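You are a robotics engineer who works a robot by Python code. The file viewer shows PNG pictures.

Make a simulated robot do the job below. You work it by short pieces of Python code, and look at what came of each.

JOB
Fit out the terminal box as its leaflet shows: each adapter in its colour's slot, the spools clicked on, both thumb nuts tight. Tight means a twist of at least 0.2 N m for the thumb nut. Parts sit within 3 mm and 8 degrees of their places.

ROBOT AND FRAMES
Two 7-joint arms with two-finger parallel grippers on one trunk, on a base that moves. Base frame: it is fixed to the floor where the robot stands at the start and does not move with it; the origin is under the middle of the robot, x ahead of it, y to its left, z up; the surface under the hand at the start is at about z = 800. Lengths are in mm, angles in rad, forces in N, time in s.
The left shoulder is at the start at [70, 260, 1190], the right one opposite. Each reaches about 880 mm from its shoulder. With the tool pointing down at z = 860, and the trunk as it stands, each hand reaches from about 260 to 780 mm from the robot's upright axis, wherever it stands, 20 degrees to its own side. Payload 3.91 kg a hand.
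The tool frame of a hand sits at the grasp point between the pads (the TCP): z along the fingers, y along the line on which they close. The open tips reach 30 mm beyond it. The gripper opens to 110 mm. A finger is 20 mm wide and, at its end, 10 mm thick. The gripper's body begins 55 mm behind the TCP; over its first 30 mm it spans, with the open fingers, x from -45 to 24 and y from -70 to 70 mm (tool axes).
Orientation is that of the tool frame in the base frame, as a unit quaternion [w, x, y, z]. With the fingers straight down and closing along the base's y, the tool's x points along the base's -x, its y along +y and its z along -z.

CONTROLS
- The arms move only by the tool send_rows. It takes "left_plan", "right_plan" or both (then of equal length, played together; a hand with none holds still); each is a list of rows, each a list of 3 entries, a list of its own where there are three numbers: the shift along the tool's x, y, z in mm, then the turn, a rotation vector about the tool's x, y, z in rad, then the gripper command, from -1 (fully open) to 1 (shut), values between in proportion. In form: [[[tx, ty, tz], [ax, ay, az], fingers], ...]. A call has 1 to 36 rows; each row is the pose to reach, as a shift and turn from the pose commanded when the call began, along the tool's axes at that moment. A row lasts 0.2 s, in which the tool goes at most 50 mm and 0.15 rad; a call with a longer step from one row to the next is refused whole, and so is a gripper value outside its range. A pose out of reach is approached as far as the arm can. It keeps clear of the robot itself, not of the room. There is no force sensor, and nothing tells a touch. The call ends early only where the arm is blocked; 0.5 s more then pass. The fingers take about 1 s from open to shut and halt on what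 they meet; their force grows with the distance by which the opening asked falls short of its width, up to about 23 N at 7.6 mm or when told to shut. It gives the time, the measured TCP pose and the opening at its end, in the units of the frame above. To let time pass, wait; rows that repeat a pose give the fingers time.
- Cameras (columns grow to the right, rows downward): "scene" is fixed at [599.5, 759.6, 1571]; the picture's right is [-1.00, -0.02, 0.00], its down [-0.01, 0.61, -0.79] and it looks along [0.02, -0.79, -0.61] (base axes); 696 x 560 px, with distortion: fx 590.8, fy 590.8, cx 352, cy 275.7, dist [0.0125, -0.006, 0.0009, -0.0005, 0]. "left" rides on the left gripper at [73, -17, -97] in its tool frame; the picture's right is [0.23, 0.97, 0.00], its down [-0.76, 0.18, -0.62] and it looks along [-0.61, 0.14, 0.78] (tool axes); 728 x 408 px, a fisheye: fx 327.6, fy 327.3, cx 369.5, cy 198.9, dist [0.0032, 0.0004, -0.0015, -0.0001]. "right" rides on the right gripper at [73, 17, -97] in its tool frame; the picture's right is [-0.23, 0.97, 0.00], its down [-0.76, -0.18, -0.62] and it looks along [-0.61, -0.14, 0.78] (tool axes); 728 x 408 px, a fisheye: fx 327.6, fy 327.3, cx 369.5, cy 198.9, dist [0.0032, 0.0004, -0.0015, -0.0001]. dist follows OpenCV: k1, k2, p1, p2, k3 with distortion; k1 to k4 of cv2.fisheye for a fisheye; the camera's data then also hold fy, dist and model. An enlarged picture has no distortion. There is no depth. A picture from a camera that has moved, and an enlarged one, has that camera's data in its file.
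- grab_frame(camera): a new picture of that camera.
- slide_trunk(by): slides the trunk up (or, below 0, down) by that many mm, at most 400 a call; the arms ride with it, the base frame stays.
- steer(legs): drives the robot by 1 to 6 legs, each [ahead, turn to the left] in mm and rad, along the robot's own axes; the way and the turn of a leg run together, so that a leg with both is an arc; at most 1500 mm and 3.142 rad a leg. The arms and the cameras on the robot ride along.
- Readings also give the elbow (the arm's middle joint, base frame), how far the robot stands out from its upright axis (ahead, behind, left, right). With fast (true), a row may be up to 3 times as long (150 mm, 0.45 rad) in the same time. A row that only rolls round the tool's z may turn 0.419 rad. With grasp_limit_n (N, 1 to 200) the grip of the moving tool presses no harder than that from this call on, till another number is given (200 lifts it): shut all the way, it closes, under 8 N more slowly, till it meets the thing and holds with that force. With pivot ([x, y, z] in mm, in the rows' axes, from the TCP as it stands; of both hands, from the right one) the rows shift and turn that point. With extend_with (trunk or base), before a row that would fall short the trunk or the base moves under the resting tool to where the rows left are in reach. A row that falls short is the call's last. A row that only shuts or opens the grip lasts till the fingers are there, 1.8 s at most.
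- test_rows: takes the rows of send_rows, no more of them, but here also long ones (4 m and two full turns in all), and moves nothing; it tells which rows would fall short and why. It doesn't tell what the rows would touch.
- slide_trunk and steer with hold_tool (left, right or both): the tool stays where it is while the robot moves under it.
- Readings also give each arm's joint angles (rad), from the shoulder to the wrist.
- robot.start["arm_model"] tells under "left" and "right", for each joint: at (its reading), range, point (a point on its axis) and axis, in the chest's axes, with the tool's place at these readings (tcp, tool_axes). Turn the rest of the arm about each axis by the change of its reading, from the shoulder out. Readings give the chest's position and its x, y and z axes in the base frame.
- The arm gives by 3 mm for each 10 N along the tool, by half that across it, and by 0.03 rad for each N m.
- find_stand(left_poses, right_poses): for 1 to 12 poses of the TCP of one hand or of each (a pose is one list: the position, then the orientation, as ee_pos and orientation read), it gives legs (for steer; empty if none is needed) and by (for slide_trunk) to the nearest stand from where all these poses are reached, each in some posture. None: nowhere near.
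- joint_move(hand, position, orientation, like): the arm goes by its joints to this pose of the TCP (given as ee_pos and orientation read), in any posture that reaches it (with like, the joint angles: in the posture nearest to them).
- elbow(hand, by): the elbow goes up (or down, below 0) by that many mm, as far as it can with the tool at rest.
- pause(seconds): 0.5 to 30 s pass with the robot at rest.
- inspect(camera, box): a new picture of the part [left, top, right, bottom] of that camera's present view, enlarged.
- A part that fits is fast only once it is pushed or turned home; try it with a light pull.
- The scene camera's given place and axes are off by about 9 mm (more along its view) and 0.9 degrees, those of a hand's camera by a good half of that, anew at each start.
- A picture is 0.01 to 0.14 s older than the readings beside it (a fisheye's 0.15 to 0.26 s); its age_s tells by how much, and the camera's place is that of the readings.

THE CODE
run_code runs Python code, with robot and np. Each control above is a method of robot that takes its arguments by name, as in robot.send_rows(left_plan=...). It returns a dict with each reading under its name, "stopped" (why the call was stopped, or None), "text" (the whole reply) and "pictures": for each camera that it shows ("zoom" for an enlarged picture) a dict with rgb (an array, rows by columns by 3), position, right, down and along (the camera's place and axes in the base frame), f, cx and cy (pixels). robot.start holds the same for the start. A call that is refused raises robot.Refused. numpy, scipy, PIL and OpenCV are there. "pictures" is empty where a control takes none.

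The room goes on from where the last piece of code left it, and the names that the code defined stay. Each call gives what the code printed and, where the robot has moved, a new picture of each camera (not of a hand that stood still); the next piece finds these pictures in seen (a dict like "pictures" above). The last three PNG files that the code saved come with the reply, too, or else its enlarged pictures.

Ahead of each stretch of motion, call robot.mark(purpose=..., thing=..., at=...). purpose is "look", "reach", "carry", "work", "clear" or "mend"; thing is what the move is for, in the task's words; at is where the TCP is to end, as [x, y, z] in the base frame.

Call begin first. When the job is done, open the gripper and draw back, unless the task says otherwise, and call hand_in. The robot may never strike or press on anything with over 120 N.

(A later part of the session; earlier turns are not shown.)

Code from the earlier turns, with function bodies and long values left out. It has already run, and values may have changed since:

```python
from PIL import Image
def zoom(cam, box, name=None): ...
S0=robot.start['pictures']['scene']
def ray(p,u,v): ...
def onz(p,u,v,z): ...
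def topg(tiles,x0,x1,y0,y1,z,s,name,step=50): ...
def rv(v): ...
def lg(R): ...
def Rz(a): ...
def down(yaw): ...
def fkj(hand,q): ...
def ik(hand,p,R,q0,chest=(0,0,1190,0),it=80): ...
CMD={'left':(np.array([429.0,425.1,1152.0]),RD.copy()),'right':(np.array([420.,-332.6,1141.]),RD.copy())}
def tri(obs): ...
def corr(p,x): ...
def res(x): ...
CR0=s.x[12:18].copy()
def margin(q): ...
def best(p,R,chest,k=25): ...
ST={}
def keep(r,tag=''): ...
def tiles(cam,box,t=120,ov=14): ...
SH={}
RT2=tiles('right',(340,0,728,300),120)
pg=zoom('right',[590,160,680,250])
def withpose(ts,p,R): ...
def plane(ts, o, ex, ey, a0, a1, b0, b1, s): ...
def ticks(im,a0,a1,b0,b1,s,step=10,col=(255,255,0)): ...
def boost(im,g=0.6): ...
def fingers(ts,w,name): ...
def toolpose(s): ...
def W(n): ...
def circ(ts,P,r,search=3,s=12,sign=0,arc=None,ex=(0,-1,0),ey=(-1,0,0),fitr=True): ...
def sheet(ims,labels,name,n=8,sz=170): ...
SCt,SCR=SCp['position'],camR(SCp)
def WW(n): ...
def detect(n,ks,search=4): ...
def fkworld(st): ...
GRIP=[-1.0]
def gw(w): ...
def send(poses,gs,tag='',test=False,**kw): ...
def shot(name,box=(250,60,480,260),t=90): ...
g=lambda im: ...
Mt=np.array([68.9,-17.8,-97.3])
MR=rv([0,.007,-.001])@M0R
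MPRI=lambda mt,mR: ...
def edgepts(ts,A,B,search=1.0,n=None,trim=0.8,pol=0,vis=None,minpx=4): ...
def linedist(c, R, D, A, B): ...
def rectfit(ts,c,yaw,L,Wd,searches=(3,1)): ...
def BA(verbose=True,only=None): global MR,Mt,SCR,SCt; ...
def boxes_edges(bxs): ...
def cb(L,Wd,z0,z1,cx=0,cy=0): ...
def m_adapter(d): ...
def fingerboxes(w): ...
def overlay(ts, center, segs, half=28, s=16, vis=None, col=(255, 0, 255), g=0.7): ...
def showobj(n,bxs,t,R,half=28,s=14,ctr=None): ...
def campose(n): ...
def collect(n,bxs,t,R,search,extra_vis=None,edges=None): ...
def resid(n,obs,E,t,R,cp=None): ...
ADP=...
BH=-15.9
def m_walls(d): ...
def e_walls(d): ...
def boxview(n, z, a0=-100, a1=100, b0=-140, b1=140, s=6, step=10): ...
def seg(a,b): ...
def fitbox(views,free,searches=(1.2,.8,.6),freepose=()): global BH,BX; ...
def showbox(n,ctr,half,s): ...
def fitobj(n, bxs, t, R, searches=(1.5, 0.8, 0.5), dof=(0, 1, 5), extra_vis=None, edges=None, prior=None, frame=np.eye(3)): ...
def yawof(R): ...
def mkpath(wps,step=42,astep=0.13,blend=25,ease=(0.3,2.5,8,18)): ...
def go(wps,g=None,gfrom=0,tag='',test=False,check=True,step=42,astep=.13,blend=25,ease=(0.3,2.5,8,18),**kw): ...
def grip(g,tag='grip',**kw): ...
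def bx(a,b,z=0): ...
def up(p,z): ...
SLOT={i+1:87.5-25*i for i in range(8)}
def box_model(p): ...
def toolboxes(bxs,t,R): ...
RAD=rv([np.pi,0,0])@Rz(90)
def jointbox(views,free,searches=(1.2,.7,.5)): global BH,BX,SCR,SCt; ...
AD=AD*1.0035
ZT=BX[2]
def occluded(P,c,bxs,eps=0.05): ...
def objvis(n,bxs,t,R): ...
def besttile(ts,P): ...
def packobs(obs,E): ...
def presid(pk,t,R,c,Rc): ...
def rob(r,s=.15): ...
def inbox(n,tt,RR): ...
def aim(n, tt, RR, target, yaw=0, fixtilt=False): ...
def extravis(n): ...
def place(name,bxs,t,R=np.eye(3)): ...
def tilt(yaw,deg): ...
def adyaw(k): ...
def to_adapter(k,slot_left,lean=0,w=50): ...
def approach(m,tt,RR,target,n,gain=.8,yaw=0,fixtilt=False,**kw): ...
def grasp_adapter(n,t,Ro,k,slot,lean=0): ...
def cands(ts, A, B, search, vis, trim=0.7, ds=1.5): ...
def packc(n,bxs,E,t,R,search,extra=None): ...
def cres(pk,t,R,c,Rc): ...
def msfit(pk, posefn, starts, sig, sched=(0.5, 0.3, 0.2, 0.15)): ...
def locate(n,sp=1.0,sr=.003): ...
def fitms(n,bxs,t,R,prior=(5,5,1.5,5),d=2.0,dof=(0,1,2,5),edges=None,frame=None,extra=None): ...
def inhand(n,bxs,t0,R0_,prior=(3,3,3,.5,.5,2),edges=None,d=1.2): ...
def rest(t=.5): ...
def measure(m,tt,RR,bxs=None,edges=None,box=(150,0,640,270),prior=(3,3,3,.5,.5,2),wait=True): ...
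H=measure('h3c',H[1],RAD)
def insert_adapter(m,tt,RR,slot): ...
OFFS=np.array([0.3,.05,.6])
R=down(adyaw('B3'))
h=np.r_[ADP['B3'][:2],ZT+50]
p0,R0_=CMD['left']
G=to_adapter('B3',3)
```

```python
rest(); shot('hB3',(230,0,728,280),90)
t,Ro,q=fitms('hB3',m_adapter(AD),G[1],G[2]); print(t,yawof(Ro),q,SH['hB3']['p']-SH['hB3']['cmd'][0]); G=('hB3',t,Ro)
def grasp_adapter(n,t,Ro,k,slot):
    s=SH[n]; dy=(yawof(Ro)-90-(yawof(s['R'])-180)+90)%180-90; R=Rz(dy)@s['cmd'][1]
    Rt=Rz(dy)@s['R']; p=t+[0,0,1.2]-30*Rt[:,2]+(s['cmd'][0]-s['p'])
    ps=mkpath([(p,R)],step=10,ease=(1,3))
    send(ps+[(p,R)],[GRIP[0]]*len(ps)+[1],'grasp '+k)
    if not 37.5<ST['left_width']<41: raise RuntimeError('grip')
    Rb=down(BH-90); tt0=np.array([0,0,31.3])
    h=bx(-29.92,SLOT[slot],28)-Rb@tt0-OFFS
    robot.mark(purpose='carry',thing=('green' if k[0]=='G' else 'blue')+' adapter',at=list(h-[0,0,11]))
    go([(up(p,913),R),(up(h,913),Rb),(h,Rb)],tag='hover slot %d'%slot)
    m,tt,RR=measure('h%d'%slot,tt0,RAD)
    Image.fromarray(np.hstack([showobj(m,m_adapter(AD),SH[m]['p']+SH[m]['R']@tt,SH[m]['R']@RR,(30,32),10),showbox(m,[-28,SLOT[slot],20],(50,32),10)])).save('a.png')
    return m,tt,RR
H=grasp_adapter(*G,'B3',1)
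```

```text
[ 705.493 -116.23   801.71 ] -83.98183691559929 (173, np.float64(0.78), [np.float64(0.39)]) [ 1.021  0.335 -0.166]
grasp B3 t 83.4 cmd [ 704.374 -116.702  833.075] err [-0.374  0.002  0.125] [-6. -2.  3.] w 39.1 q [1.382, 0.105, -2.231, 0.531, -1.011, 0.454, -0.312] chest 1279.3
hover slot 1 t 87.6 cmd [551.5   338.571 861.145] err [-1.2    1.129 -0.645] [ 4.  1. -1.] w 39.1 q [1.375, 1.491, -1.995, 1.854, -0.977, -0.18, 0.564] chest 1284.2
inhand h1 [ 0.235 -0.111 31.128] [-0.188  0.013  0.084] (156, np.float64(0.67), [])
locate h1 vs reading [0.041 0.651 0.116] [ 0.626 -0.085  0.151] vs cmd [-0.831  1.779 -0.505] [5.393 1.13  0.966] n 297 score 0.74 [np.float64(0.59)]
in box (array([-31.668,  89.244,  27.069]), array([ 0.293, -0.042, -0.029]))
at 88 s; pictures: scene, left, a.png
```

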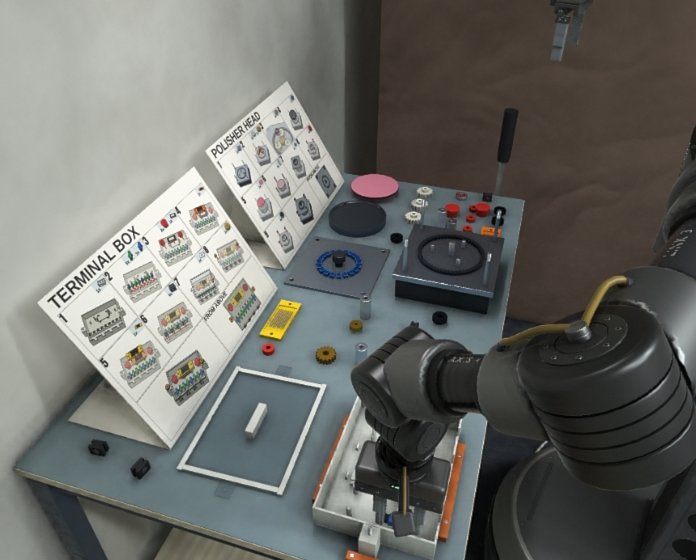

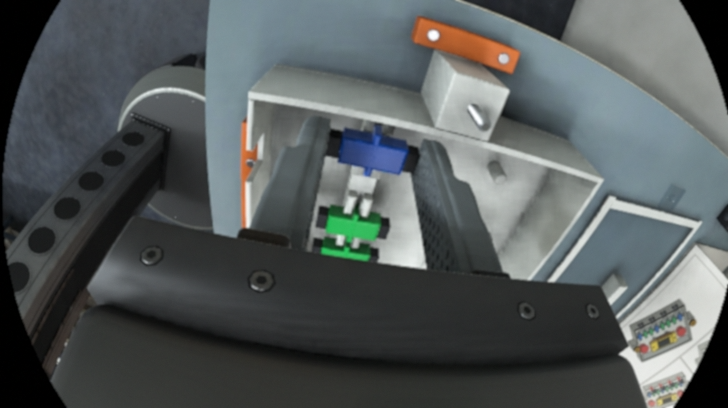

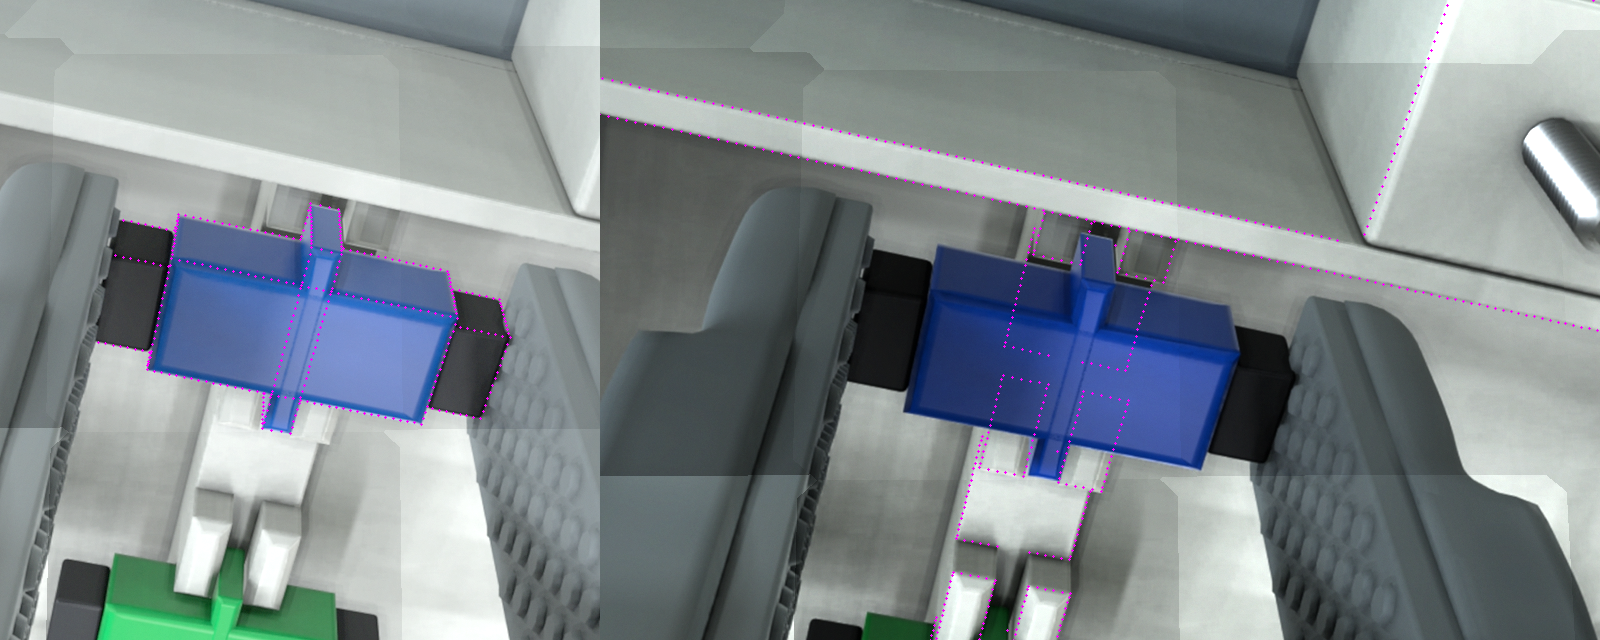

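```python
H=approach(*H,(-29.92,SLOT[1],25.2),'h1b',gain=.4)
```

```text
move [ 1.21  -2.152 -1.869]
approach t 88.9 cmd [551.984 337.71  859.276] err [ 0.216  0.79  -1.576] [ 4.  1. -0.] w 39.1 q [1.374, 1.484, -1.997, 1.848, -0.974, -0.18, 0.567] chest 1284.2
inhand h1b [ 0.236 -0.105 31.12 ] [-0.082 -0.03  -0.007] (156, np.float64(0.67), [])
locate h1b vs reading [-0.415 -0.453  0.729] [ 0.627 -0.154  0.163] vs cmd [ 0.237  0.736 -0.073] [5.395 0.897 0.483] n 311 score 0.72 [np.float64(0.48)]
in box (array([-29.645,  87.836,  25.64 ]), array([ 0.266, -0.137, -0.021]))
at 89 s; pictures: scene, 870_zoom.png, 871_zoom.png, 872_zoom.png
```

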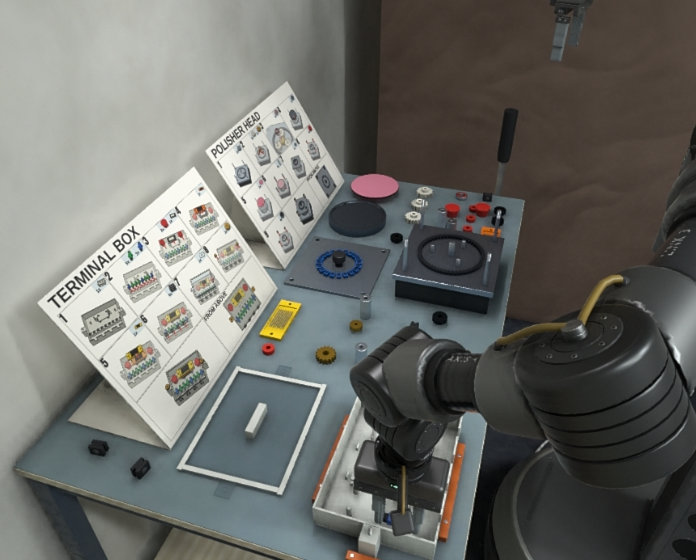

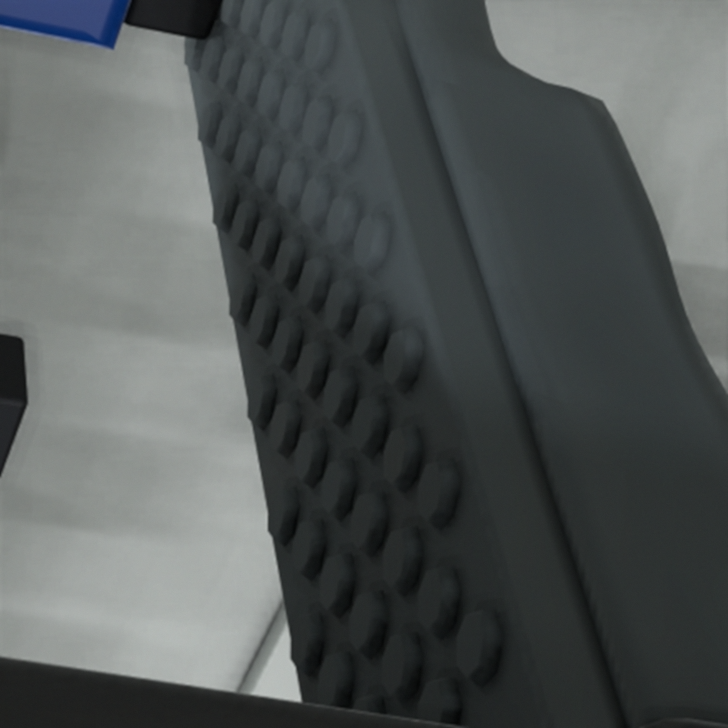

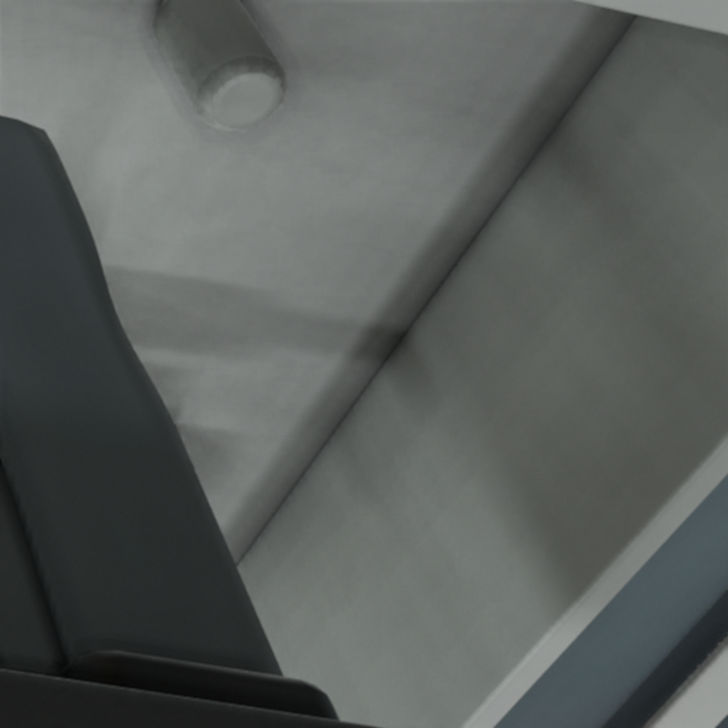

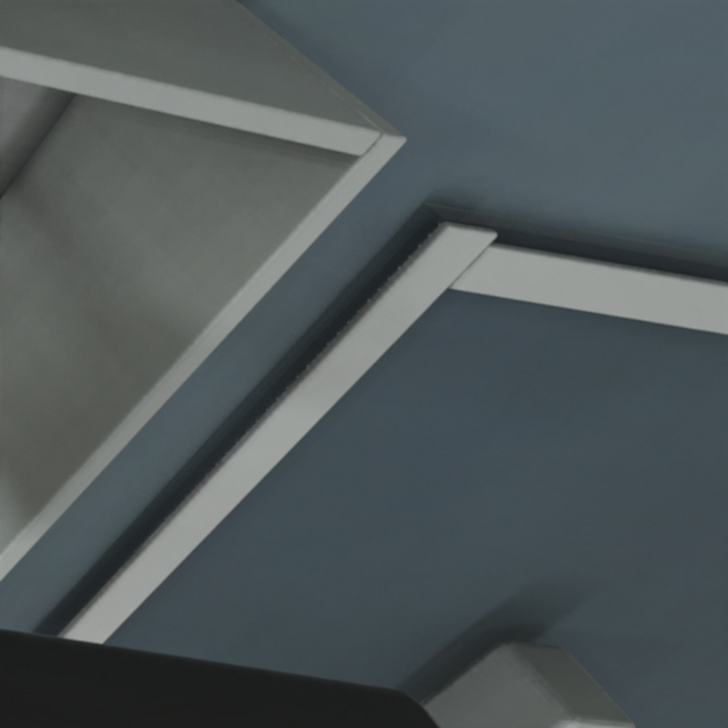

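```python
def insert_adapter(m,tt,RR,slot,gain=1.):
    pa_,Ra=aim(m,tt,RR,(-29.92,SLOT[slot],17.0)); d=pa_-CMD['left'][0]; print('move',d)
    if np.linalg.norm(d[:2])>2.6: raise RuntimeError('far')
    pa_[:2]+=(gain-1)*d[:2]
    ps=[(pa_+[0,0,z],Ra) for z in (-d[2]-.6,6.2,3.5,1,-.4,-.9)]
    send(ps,[1]*len(ps),'insert')
    n='i%d'%slot; shot(n,(150,0,640,270),100)
    tt2,RR2=inhand(n,m_adapter(AD),tt,RR,prior=(3,3,3,.5,3,2)); locate(n); p,a=inbox(n,tt2,RR2); print('SEATED?',p,a)
    Image.fromarray(showbox(n,[-28,SLOT[slot],20],(45,32),10)).save('b.png')
    if abs(p[2]-17.1)>0.8 or abs(p[1]-SLOT[slot])>1 or abs(p[0]+29.9)>1: raise RuntimeError('not seated')
    place('ad%d'%slot,m_adapter(AD),(-29.9,SLOT[slot],17))
insert_adapter(*H,1,gain=.4)
topg(W('hB3'),680,900,-330,-100,ZT+3,6,'a.png',10)
topg(WW('scene'),700,1000,-400,-100,ZT+3,4,'c.png',20)
```

```text
move [-0.356 -0.248 -8.64 ]
insert t 90.8 cmd [551.841 337.61  849.736] err [-0.441 -0.31   0.464] [ 4.  1. -0.] w 39.1 q [1.351, 1.47, -2.005, 1.834, -0.942, -0.182, 0.564] chest 1284.2
inhand i1 [ 0.289 -0.154 30.917] [ 0.015 -1.082 -0.006] (153, np.float64(0.59), [])
locate i1 vs reading [0.194 0.828 0.321] [ 1.369 -0.232  0.127] vs cmd [-0.041  0.702  1.17 ] [ 5.839  1.148 -0.281] n 303 score 0.74 [np.float64(0.46)]
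SEATED? [-30.073  87.656  17.546] [-0.795 -0.102 -0.033]
at 91 s; pictures: scene, left, b.png, a.png, c.png
```

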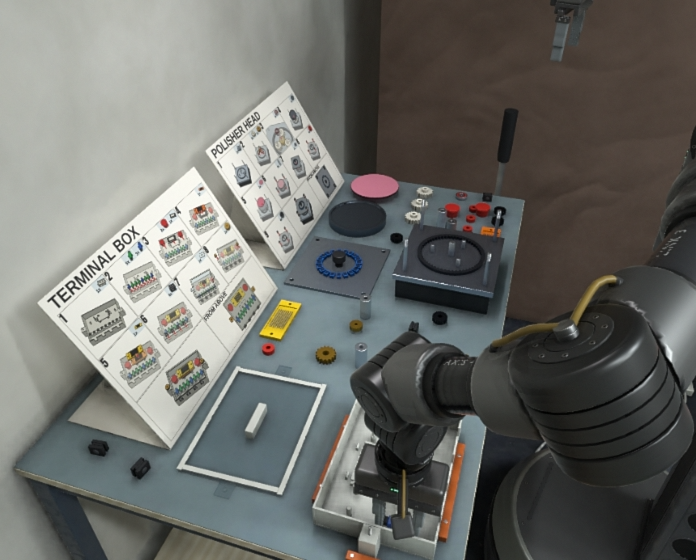

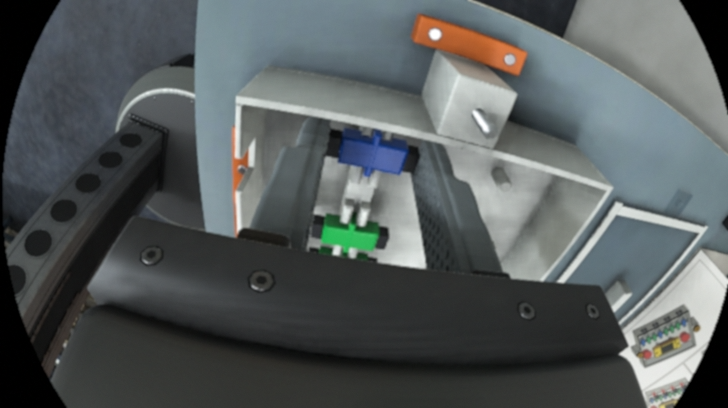

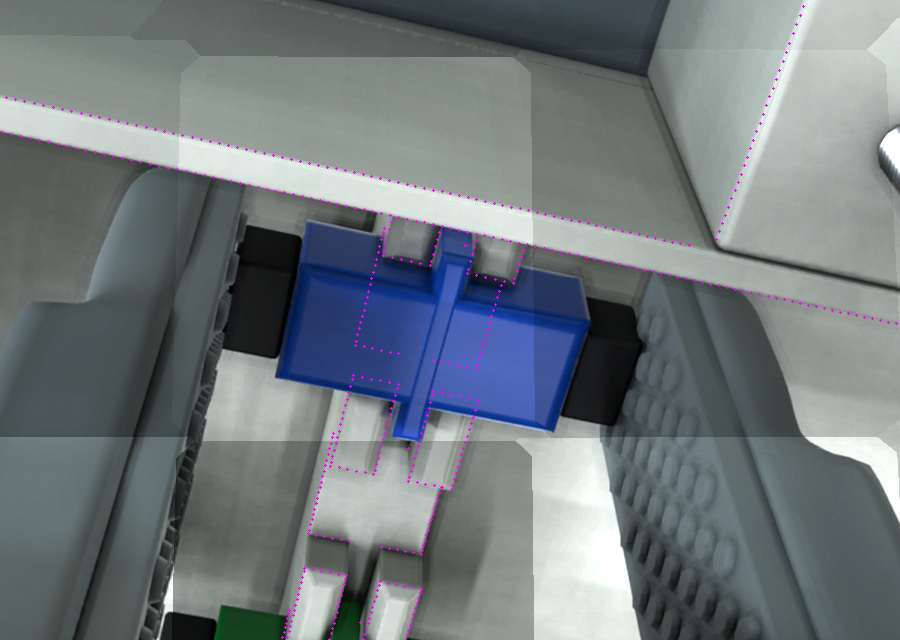

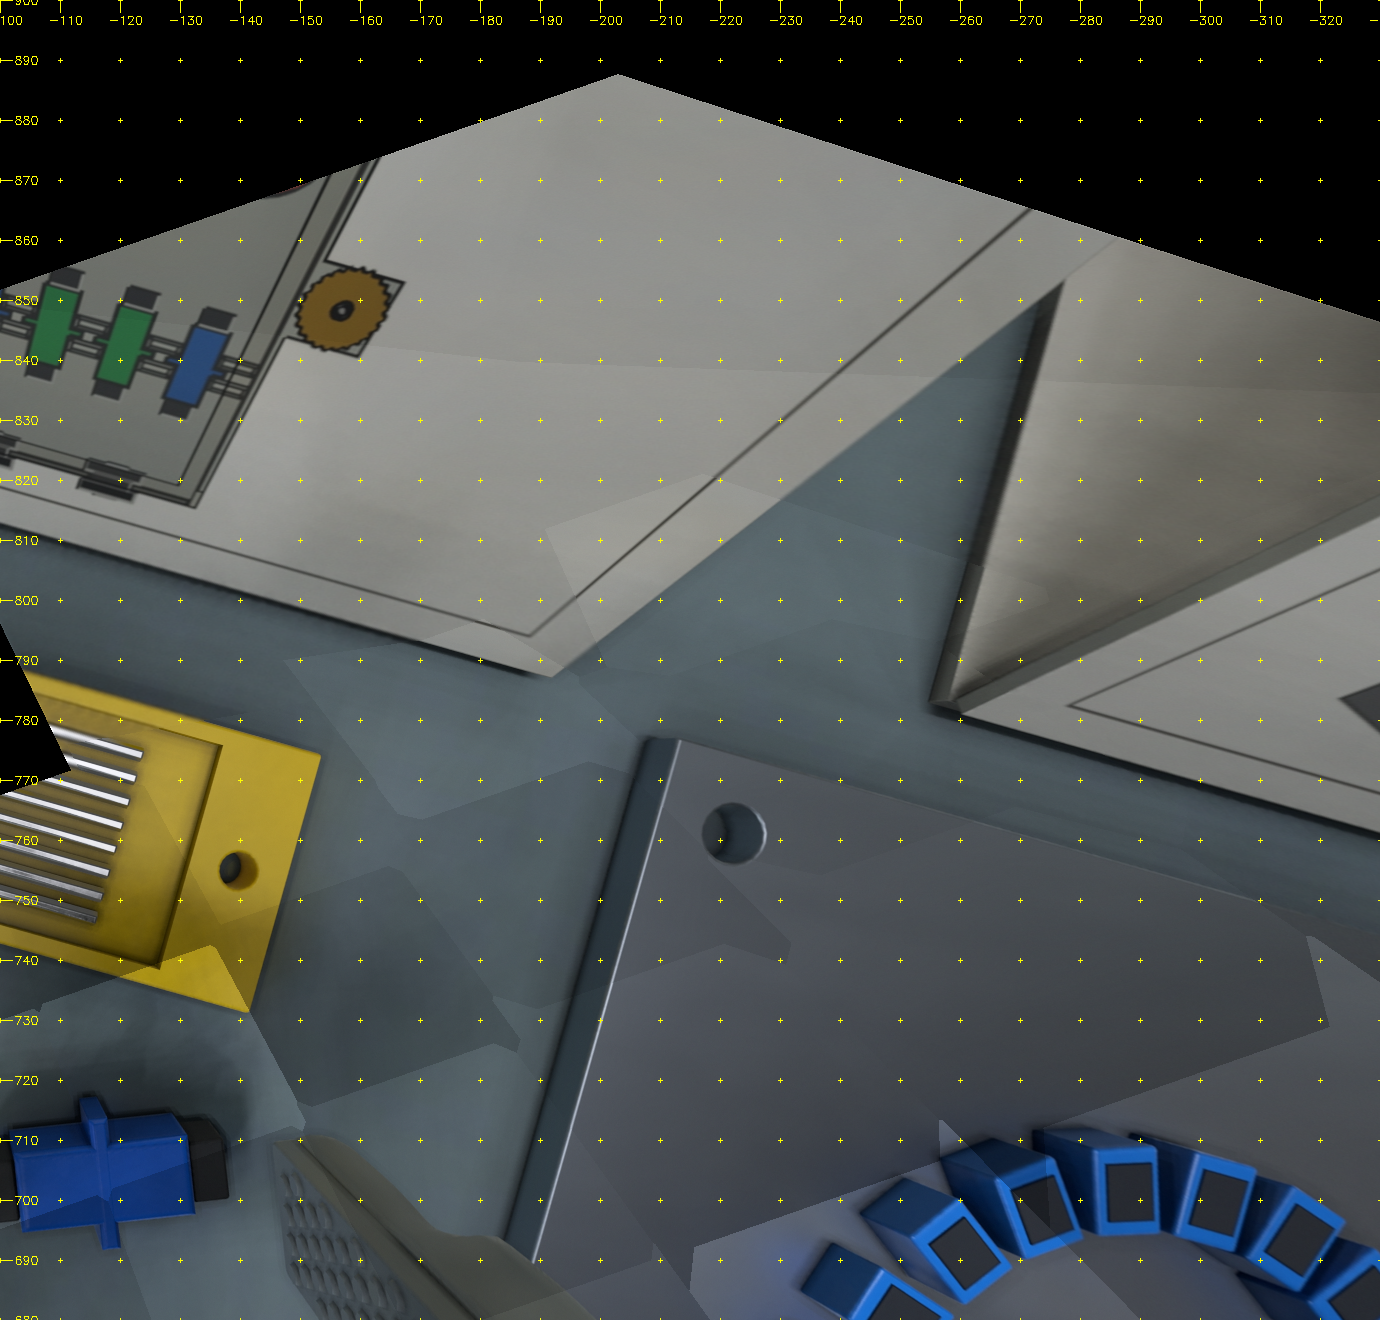

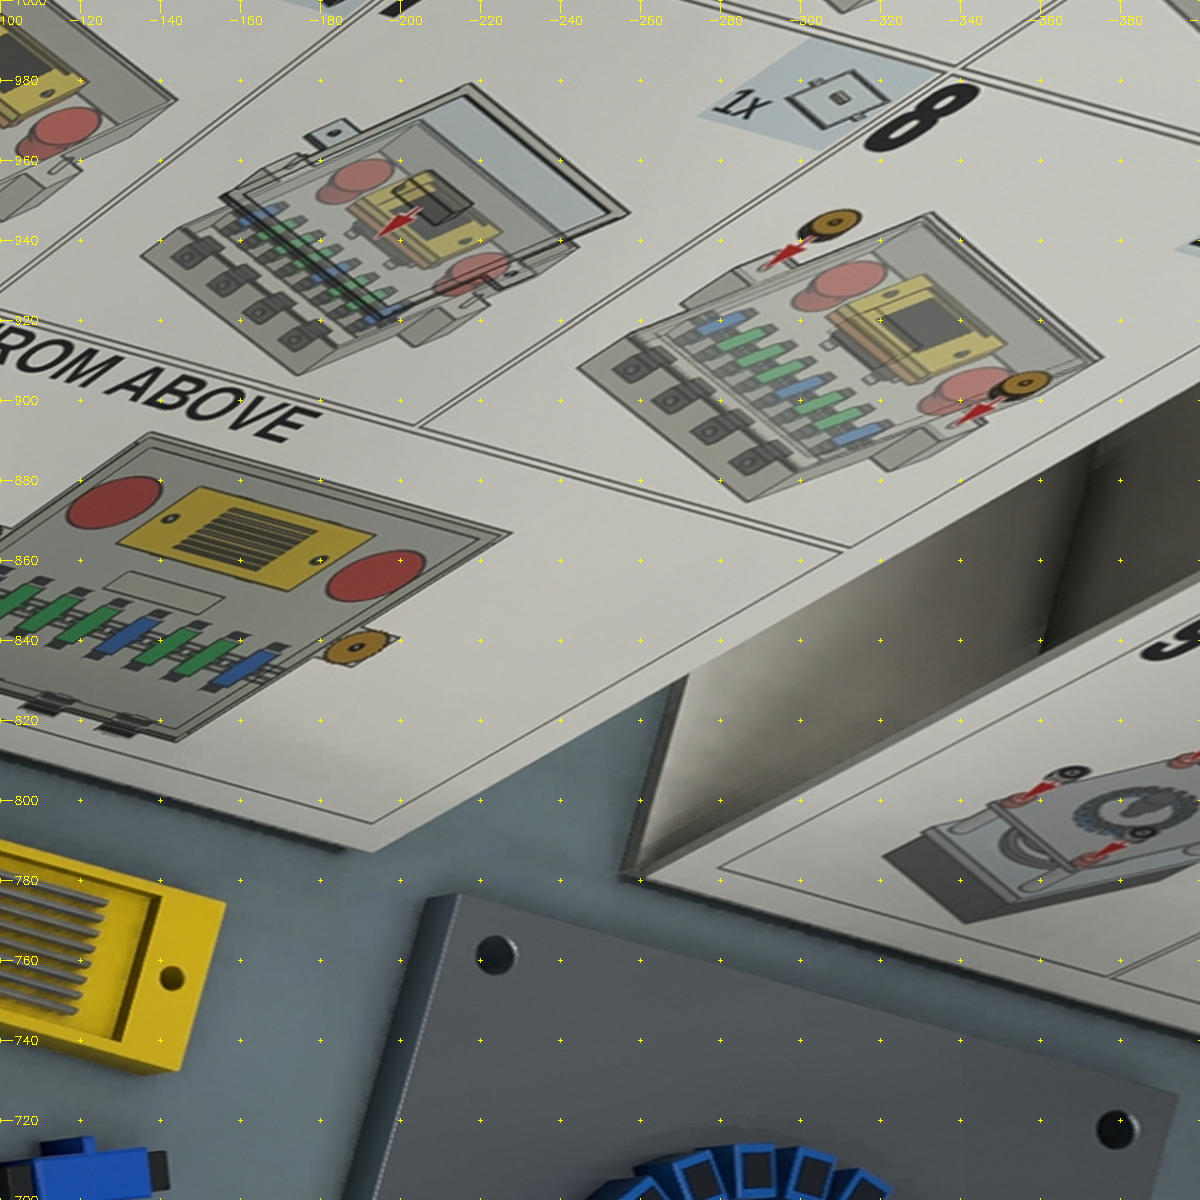

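```python
SC=withpose([S0],SCt,SCR)[0]
def zpick(box,u,v):
    p=withpose([zoom('scene',box)],SCt,SCR)[0]; return p
TH=-16.1; U=Rz(TH)[:,0]; V=Rz(TH)[:,1]
def uv(P): return np.array([P@U,P@V,P[2]-ZT])
def xyz(u,v,z): return u*U+v*V+np.array([0,0,ZT+z])
A1=np.array([787.3,-191.5,ZT+4.5]); B1=onz(SC,170,449,ZT+4.5); print(A1,B1,np.degrees(np.arctan2(*(B1-A1)[[0,1]])))
def topc(A,u,v):
    d=ray(SC,u,v); return SCt+d*((A-SCt)@V)/(d@V)
T1=topc(A1,194,167); T1b=topc(B1,37,299); print(uv(A1),uv(T1),uv(B1),uv(T1b))
for a,b in((A1,T1),(B1,T1b)): d=uv(b)-uv(a); print('slope',np.degrees(np.arctan2(d[2],d[0])),np.linalg.norm(d))
A2=np.array([781.3,-258.5,ZT+4.5]); T2=topc(A2,205,149); d=uv(T2)-uv(A2); print(uv(A2),uv(T2),np.degrees(np.arctan2(d[2],d[0])),np.linalg.norm(d))
# gap adapter: bearing from gapB, plus other views
for n in('gapA','gapB'): print(n,campose(n)[0])
pgc=corr(pg,CR0)
print('cap from right cam',uv(onz(pgc,193,303,ZT+9)),'flange',uv(onz(pgc,213,331,ZT+10)))
t,R,q=fitms('gapB',m_adapter(AD),np.array([875,-248,ZT]),Rz(-17),prior=(8,5,.01,5),d=4); print(t,uv(t),yawof(R),q)
print('plate hole in gapB/gapA vs hB3:'); 
for n in('hB3','gapA','gapB'):
    c=circ(W(n),(760,-219,ZT+7.5),5,10); print(n,c['P'],c['r'])
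Image.fromarray(np.hstack([showobj('gapB',m_adapter(AD),t,R,25,14),showobj('gapA',m_adapter(AD),t,R,25,14)])).save('a.png')
print('knob',uv(tri([(SC,339,256),(pgc,60,125)])[0]))
```

```text
[ 787.3   -191.5    806.945] [900.828 214.082 806.945] 15.63761506386168
[809.527  34.341   4.5  ] [959.876  34.341 261.946] [806.128 455.498   4.5  ] [953.761 455.498 269.898]
slope 59.715017446589485 298.13269084509835
slope 60.914158137299694 303.696444889452
[822.343 -31.695   4.5  ] [972.282 -31.695 267.522] 60.31408661600571 302.75767229756303
gapA [509.629  47.12  948.157]
gapB [366.272   3.403 932.407]
cap from right cam [888.621  -6.706   9.   ] flange [915.037   4.071  10.   ]
Traceback (most recent call last):
  File "code66", line 18, in <module>
    t,R,q=fitms('gapB',m_adapter(AD),np.array([875,-248,ZT]),Rz(-17),prior=(8,5,.01,5),d=4); print(t,uv(t),yawof(R),q)
          ~~~~~^^^^^^^^^^^^^^^^^^^^^^^^^^^^^^^^^^^^^^^^^^^^^^^^^^^^^^^^^^^^^^^^^^^^^^^^^^^^
  File "code59", line 60, in fitms
    pk=packc(n,bxs,E,*pf(x)[:2],1.2,extra); o2,tot2=msfit(pk,pf,[x],prior,(.25,.15)); t2,R2=pf(o2[0][1])[:2]
                                                    ~~~~~^^^^^^^^^^^^^^^^^^^^^^^^^^^
  File "code59", line 40, in msfit
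    r=cres(pk,*posefn(x)); sc=w*np.exp(-.5*(r/s)**2); j=sc.argmax(1); ww=sc[N,j]; r0=r[N,j]; p1=(D[N,j][:,None],w[N,j][:,None],A,e)
  File "code59", line 32, in cres
    D,w,A,e=pk; n=np.cross(D@(R.T@Rc).T,e[:,None,:]); n/=np.linalg.norm(n,axis=2,keepdims=True); return (n*(A-R.T@(c-t))[:,None,:]).sum(2)
                           ~^~~~~~~~~~~
ValueError: matmul: Input operand 1 has a mismatch in its core dimension 0, with gufunc signature (n?,k),(k,m?)->(n?,m?) (size 3 is different from 0)
at 91 s; pictures: none, as the robot has not moved
```

```python
def boxpts(lo,hi,d=5):
    g=[np.linspace(lo[i],hi[i],max(2,int((hi[i]-lo[i])/d)+1)) for i in range(3)]
    P=np.stack(np.meshgrid(*g,indexing='ij'),-1).reshape(-1,3); m=((abs(P-lo)<1e-6)|(abs(P-hi)<1e-6)).any(1); return P[m]
def cylpts(c,a,r,h,d=8):
    a=np.array(a,float); e=np.cross(a,[.3,.5,.8]); e/=np.linalg.norm(e); f=np.cross(a,e); th=np.linspace(0,2*np.pi,int(2*np.pi*r/d),endpoint=False); o=[]
    for z in np.linspace(-h,h,int(2*h/d)+2): o.append(c+z*a+r*(np.cos(th)[:,None]*e+np.sin(th)[:,None]*f))
    for z in(-h,h):
        for k in(.3,.65): o.append(c+z*a+k*r*(np.cos(th)[:,None]*e+np.sin(th)[:,None]*f))
    return np.vstack(o)
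GB=np.vstack([boxpts(np.array([-24,-70,-108.]),np.array([24,70,-55.])),boxpts(np.array([-45,-25,-112.]),np.array([-24,25,-66.])),cylpts(np.array([0,0,-130.]),[0,0,1],37,22),
    boxpts(np.array([64,-38,-130.]),np.array([103,2,-90.])),boxpts(np.array([35,-22,-148.]),np.array([90,2,-118.]))])
def fingerpts(w):
    o=[]
    for sg in(-1,1): o+=[boxpts(np.array([-10,w/2,0.]),np.array([10,w/2+10.5,30.]),3)*[1,sg,1],boxpts(np.array([-11,w/2,-55.]),np.array([11,w/2+18,4.]),4)*[1,sg,1]]
    return np.vstack(o)
def dbox(P,c,R,h): q=abs((P-c)@R)-h; return np.linalg.norm(np.maximum(q,0),axis=1)+np.minimum(q.max(1),0)
def dcyl(P,x,y,r,h): q=np.c_[np.hypot(P[:,0]-x,P[:,1]-y)-r,P[:,2]-ZT-h]; return np.linalg.norm(np.maximum(q,0),axis=1)+np.minimum(q.max(1),0)
RT=Rz(TH); RB=RT@rv([0,np.radians(-60),0])
def board(u0,v0,v1): return lambda P:dbox(P,xyz(u0,(v0+v1)/2,4.5)+RB@[150,0,-1.5],RB,np.array([150,abs(v1-v0)/2,1.5]))
def tb(u0,u1,v0,v1,h): return lambda P:dbox(P,xyz((u0+u1)/2,(v0+v1)/2,h/2),RT,np.array([(u1-u0)/2,(v1-v0)/2,h/2]))
def cy(x,y,r,h): return lambda P:dcyl(P,x,y,r,h)
ENV={'leaf1':board(809.5,34.3,455.5),'leaf2':board(822.3,-452,-31.7),'foot1':tb(809,997,34,455,3.5),'foot2':tb(822,1010,-452,-32,3.5),'wall':tb(1005,1100,-900,900,1500),
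'plate':tb(605,805,-184,16,7.5),'ring':cy(654,-276,54,21),'knob':cy(654,-276,15,48),'sp1':cy(605,23,11,48.5),'sp2':cy(600,-111.5,11,48.5),'gear':cy(670.5,3,19,12.5),'red':cy(778,-9,11,11),
'nut2':cy(617.5,-74,13,14),'nut1':cy(462,79.5,13,14),'ytray':tb(742,787,67,178,8),'pbase':tb(373,572,-207,-8,63),'st1':cy(369,-135,4,141),'st2':cy(522,-179,4,141),'st3':cy(325,-288,4,141),'st4':cy(478,-332,4,141),
'box':lambda P:dbox(P,bx(0,0,20.5),Rz(BH),np.array([85,110,20.5])),'studR':cy(*bx(0,-122)[:2],12,58),'studL':cy(*bx(0,122)[:2],12,58),'lid':tb(620,795,255,480,8),'grom':cy(508,-62,14,25),'split':cy(531,57,38,12)}
def clear(p,R,w,q=None,chest=None,skip=(),n=4):
    P=np.vstack([GB,fingerpts(w)])@R.T+p
    if q is not None:
        C=Rz(chest[3]); _,_,J,PP=fkj('left',q); A=(J[3:].T/300)@C.T; PP=PP@C.T+np.array(chest[:3])
        fa=PP[4]-PP[3]; L=np.linalg.norm(fa)
        P=np.vstack([P,cylpts(PP[5],A[5],38,45),cylpts(PP[4],A[4],42,50),cylpts((PP[3]+PP[4])/2,fa/L,40,L/2,12),cylpts(PP[3],A[3],62,70,14)])
    d={k:f(P).min() for k,f in ENV.items() if k not in skip}; d['table']=P[:,2].min()-ZT
    return [(k,round(float(d[k]),1)) for k in sorted(d,key=d.get)[:n]]
def Rlow(phi,th): return tilt(phi-180,th)
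print(Rlow(TH,60))
def tcp_from_tip(tip,R): return np.array(tip)-30*R[:,2]
q0=np.array(ST['left_joint angles'])
for hd,cz in((-60,1280),(-65,1280),(-70,1280),(-65,1200)):
    ch=(0,0,cz,hd); q=q0.copy(); pc,Rc,_,_=fkj('left',q); p0=Rz(hd)@pc+[0,0,cz]+[0,0,60]; R0_=Rz(hd)@Rc
    Rg=Rlow(TH,60); p1=tcp_from_tip(xyz(905,1.5,9.7),Rg); pp=p1-130*Rg[:,2]
    for t in np.linspace(0,1,12): q,e=ik('left',p0+t*(pp-p0),R0_@rv(t*lg(R0_.T@Rg)),q,ch)
    print(hd,cz,'pre',q,round(e,1),clear(pp,Rg,28,q,ch))
    for t in np.linspace(0,1,4): q,e=ik('left',pp+t*(p1-pp),Rg,q,ch)
    print('   at',q,round(e,1),clear(p1,Rg,28,q,ch))
```

```text
[[ 0.48  -0.277  0.832]
 [-0.139 -0.961 -0.24 ]
 [ 0.866  0.    -0.5  ]]
-60 1280 pre [ 1.458  0.91  -2.291  1.717 -0.661 -1.219 -0.129] 0.0 [('st2', 29.1), ('knob', 48.4), ('leaf1', 50.6), ('plate', 58.5)]
   at [ 1.336  0.714 -2.494  1.104 -0.273 -0.792 -0.254] 0.0 [('leaf1', 1.0), ('table', 1.0), ('leaf2', 1.2), ('foot1', 8.0)]
-65 1280 pre [ 1.459  1.044 -2.321  1.782 -0.599 -1.257 -0.162] 0.0 [('st2', 29.7), ('knob', 48.4), ('leaf1', 50.6), ('plate', 58.5)]
   at [ 1.344  0.838 -2.523  1.19  -0.241 -0.838 -0.24 ] 0.0 [('leaf1', 1.0), ('table', 1.0), ('leaf2', 1.2), ('foot1', 8.0)]
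-70 1280 pre [ 1.471  1.181 -2.382  1.839 -0.467 -1.287 -0.252] 0.0 [('st2', 31.0), ('knob', 48.4), ('leaf1', 50.6), ('plate', 58.5)]
   at [ 1.331  0.971 -2.521  1.259 -0.19  -0.877 -0.266] 0.0 [('leaf1', 1.0), ('table', 1.0), ('leaf2', 1.2), ('foot1', 8.0)]
-65 1200 pre [ 1.517  1.148 -2.046  1.926 -1.128 -1.243  0.053] 0.0 [('st2', 24.6), ('knob', 48.4), ('leaf1', 50.6), ('plate', 58.5)]
   at [ 1.469  1.052 -2.294  1.426 -0.319 -0.925 -0.514] 0.0 [('leaf1', 1.0), ('table', 1.0), ('leaf2', 1.2), ('foot1', 8.0)]
at 91 s; pictures: none, as the robot has not moved
```

```python
s=SH['h3c']; T=withpose(s['tiles'],Mt,MR); w=s['st']['left_width']
im=ticks(boost(plane(T,[10,0,0],[0,1,0],[0,0,1],-60,60,-62,36,9)),-60,60,-62,36,9,5); Image.fromarray(im).save('a.png'); print(w)
s=SH['a2']; T=withpose(s['tiles'],Mt,MR)
im=ticks(boost(plane(T,[10,0,0],[0,1,0],[0,0,1],-70,70,-62,36,8)),-70,70,-62,36,8,5); Image.fromarray(im).save('b.png')
p=withpose([zoom('scene',[340,430,470,545])],SCt,SCR); s=SH['i1']
im=ticks(boost(plane(p,s['p']+s['R']@[24,0,0],s['R'][:,1],s['R'][:,2],-90,90,-130,36,5)),-90,90,-130,36,5,10); Image.fromarray(im).save('c.png')
```

```text
38.8
at 91 s; pictures: a.png, b.png, c.png
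```

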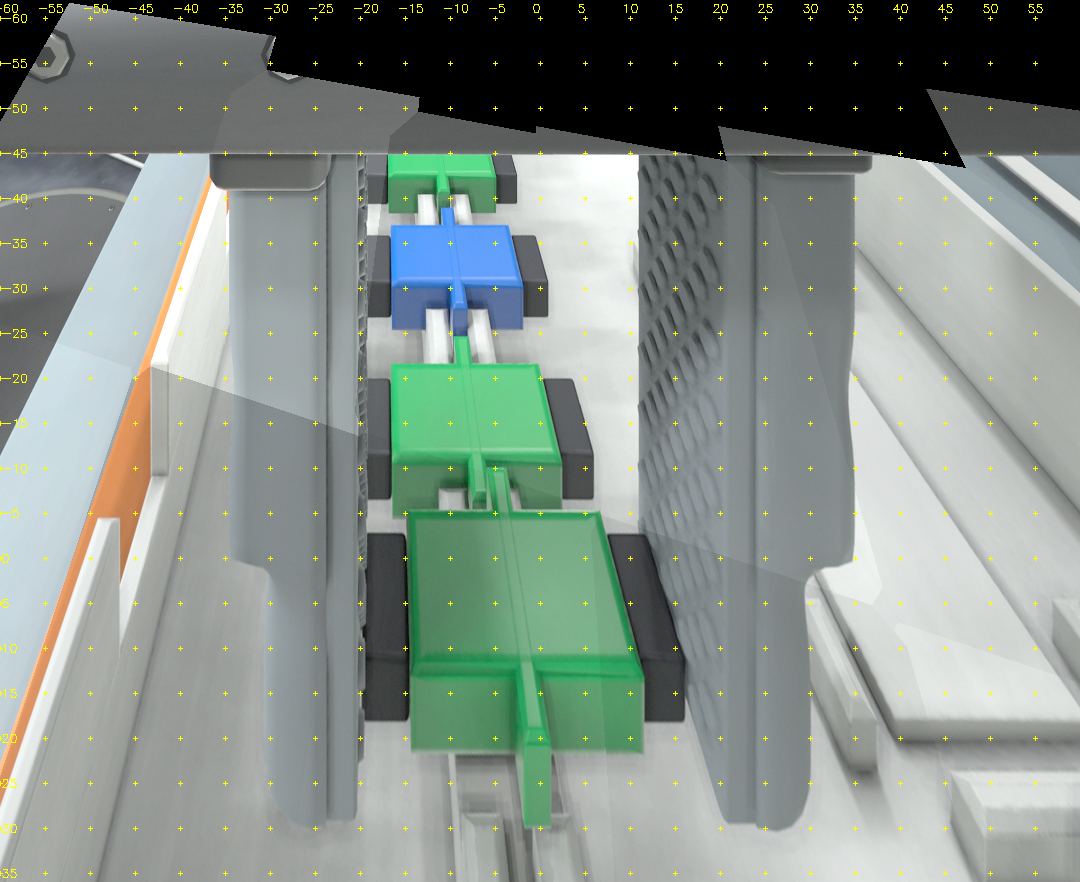

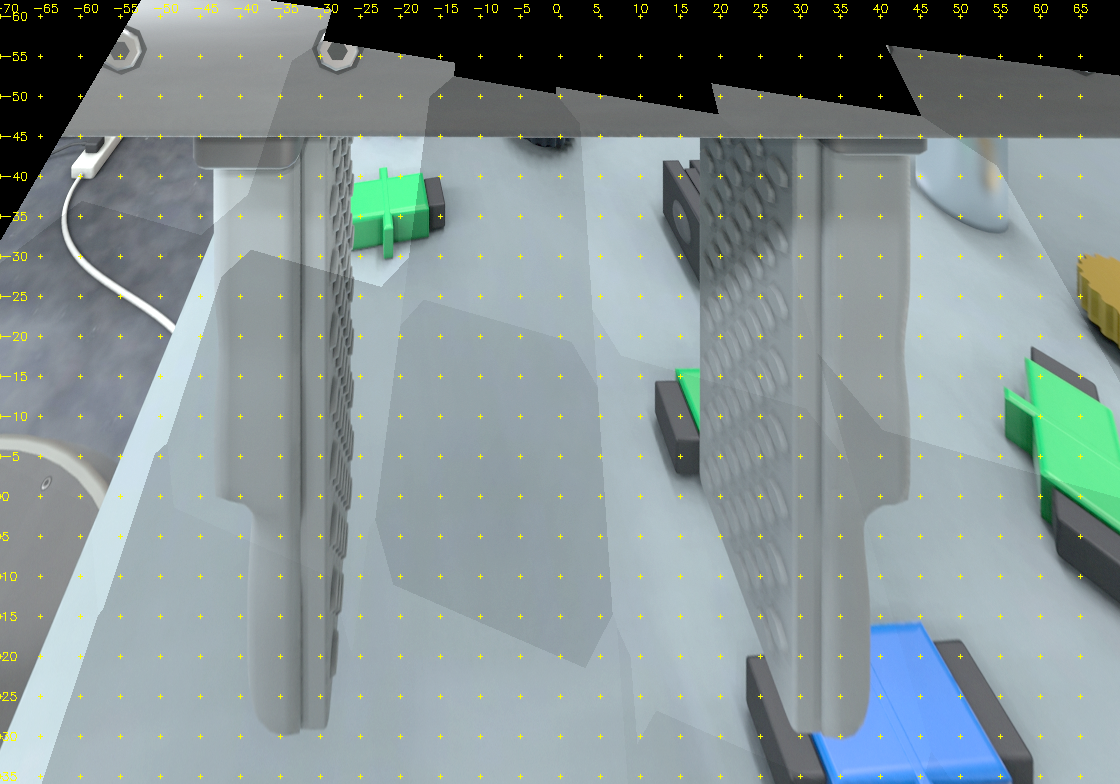

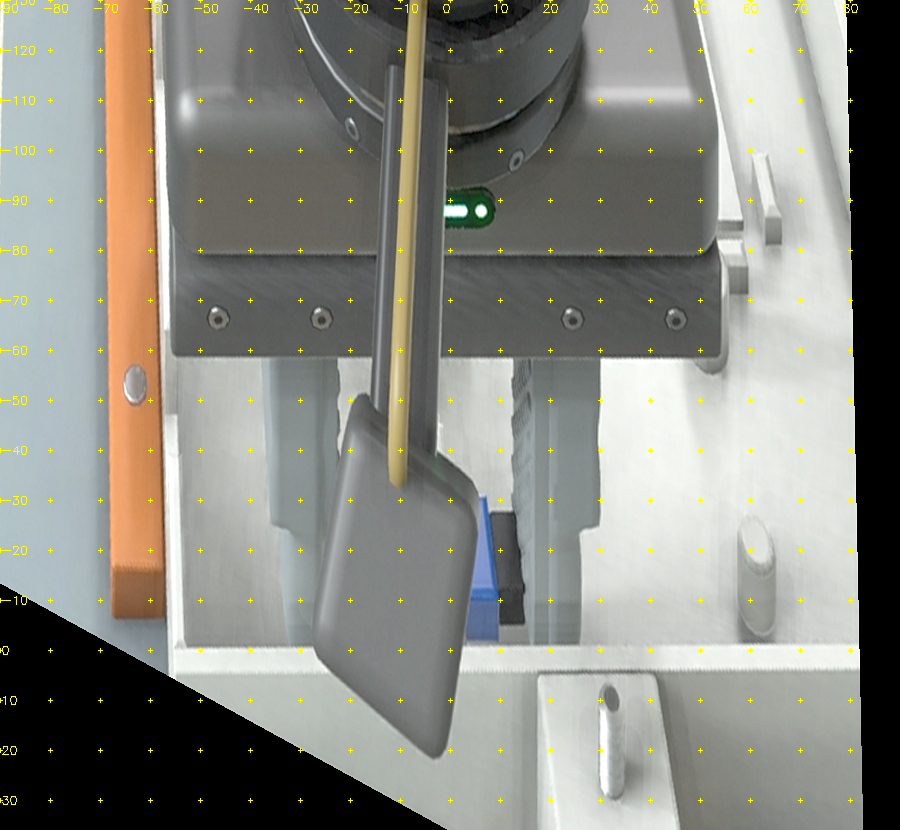

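```python
GB=np.vstack([boxpts(np.array([-24,-56,-112.]),np.array([24,56,-55.])),boxpts(np.array([-45,-25,-112.]),np.array([-24,25,-66.])),cylpts(np.array([0,0,-130.]),[0,0,1],37,22),
    boxpts(np.array([64,-38,-130.]),np.array([103,2,-90.])),boxpts(np.array([35,-22,-148.]),np.array([90,2,-118.]))])
def fingerpts(w):
    o=[]
    for sg in(-1,1): o+=[boxpts(np.array([-10,w/2,0.]),np.array([10,w/2+11,30.]),3)*[1,sg,1],boxpts(np.array([-10,w/2,-55.]),np.array([10,w/2+15.5,2.]),4)*[1,sg,1],boxpts(np.array([-13,w/2,-55.]),np.array([13,w/2+17.5,-41.]),4)*[1,sg,1]]
    return np.vstack(o)
topg(WW('scene'),230,470,-630,-330,ZT+25,5,'a.png',10)
topg([corr(t,CR0) for t in RT2],230,470,-630,-330,ZT+25,5,'b.png',10)
```

```text
at 91 s; pictures: a.png, b.png
```

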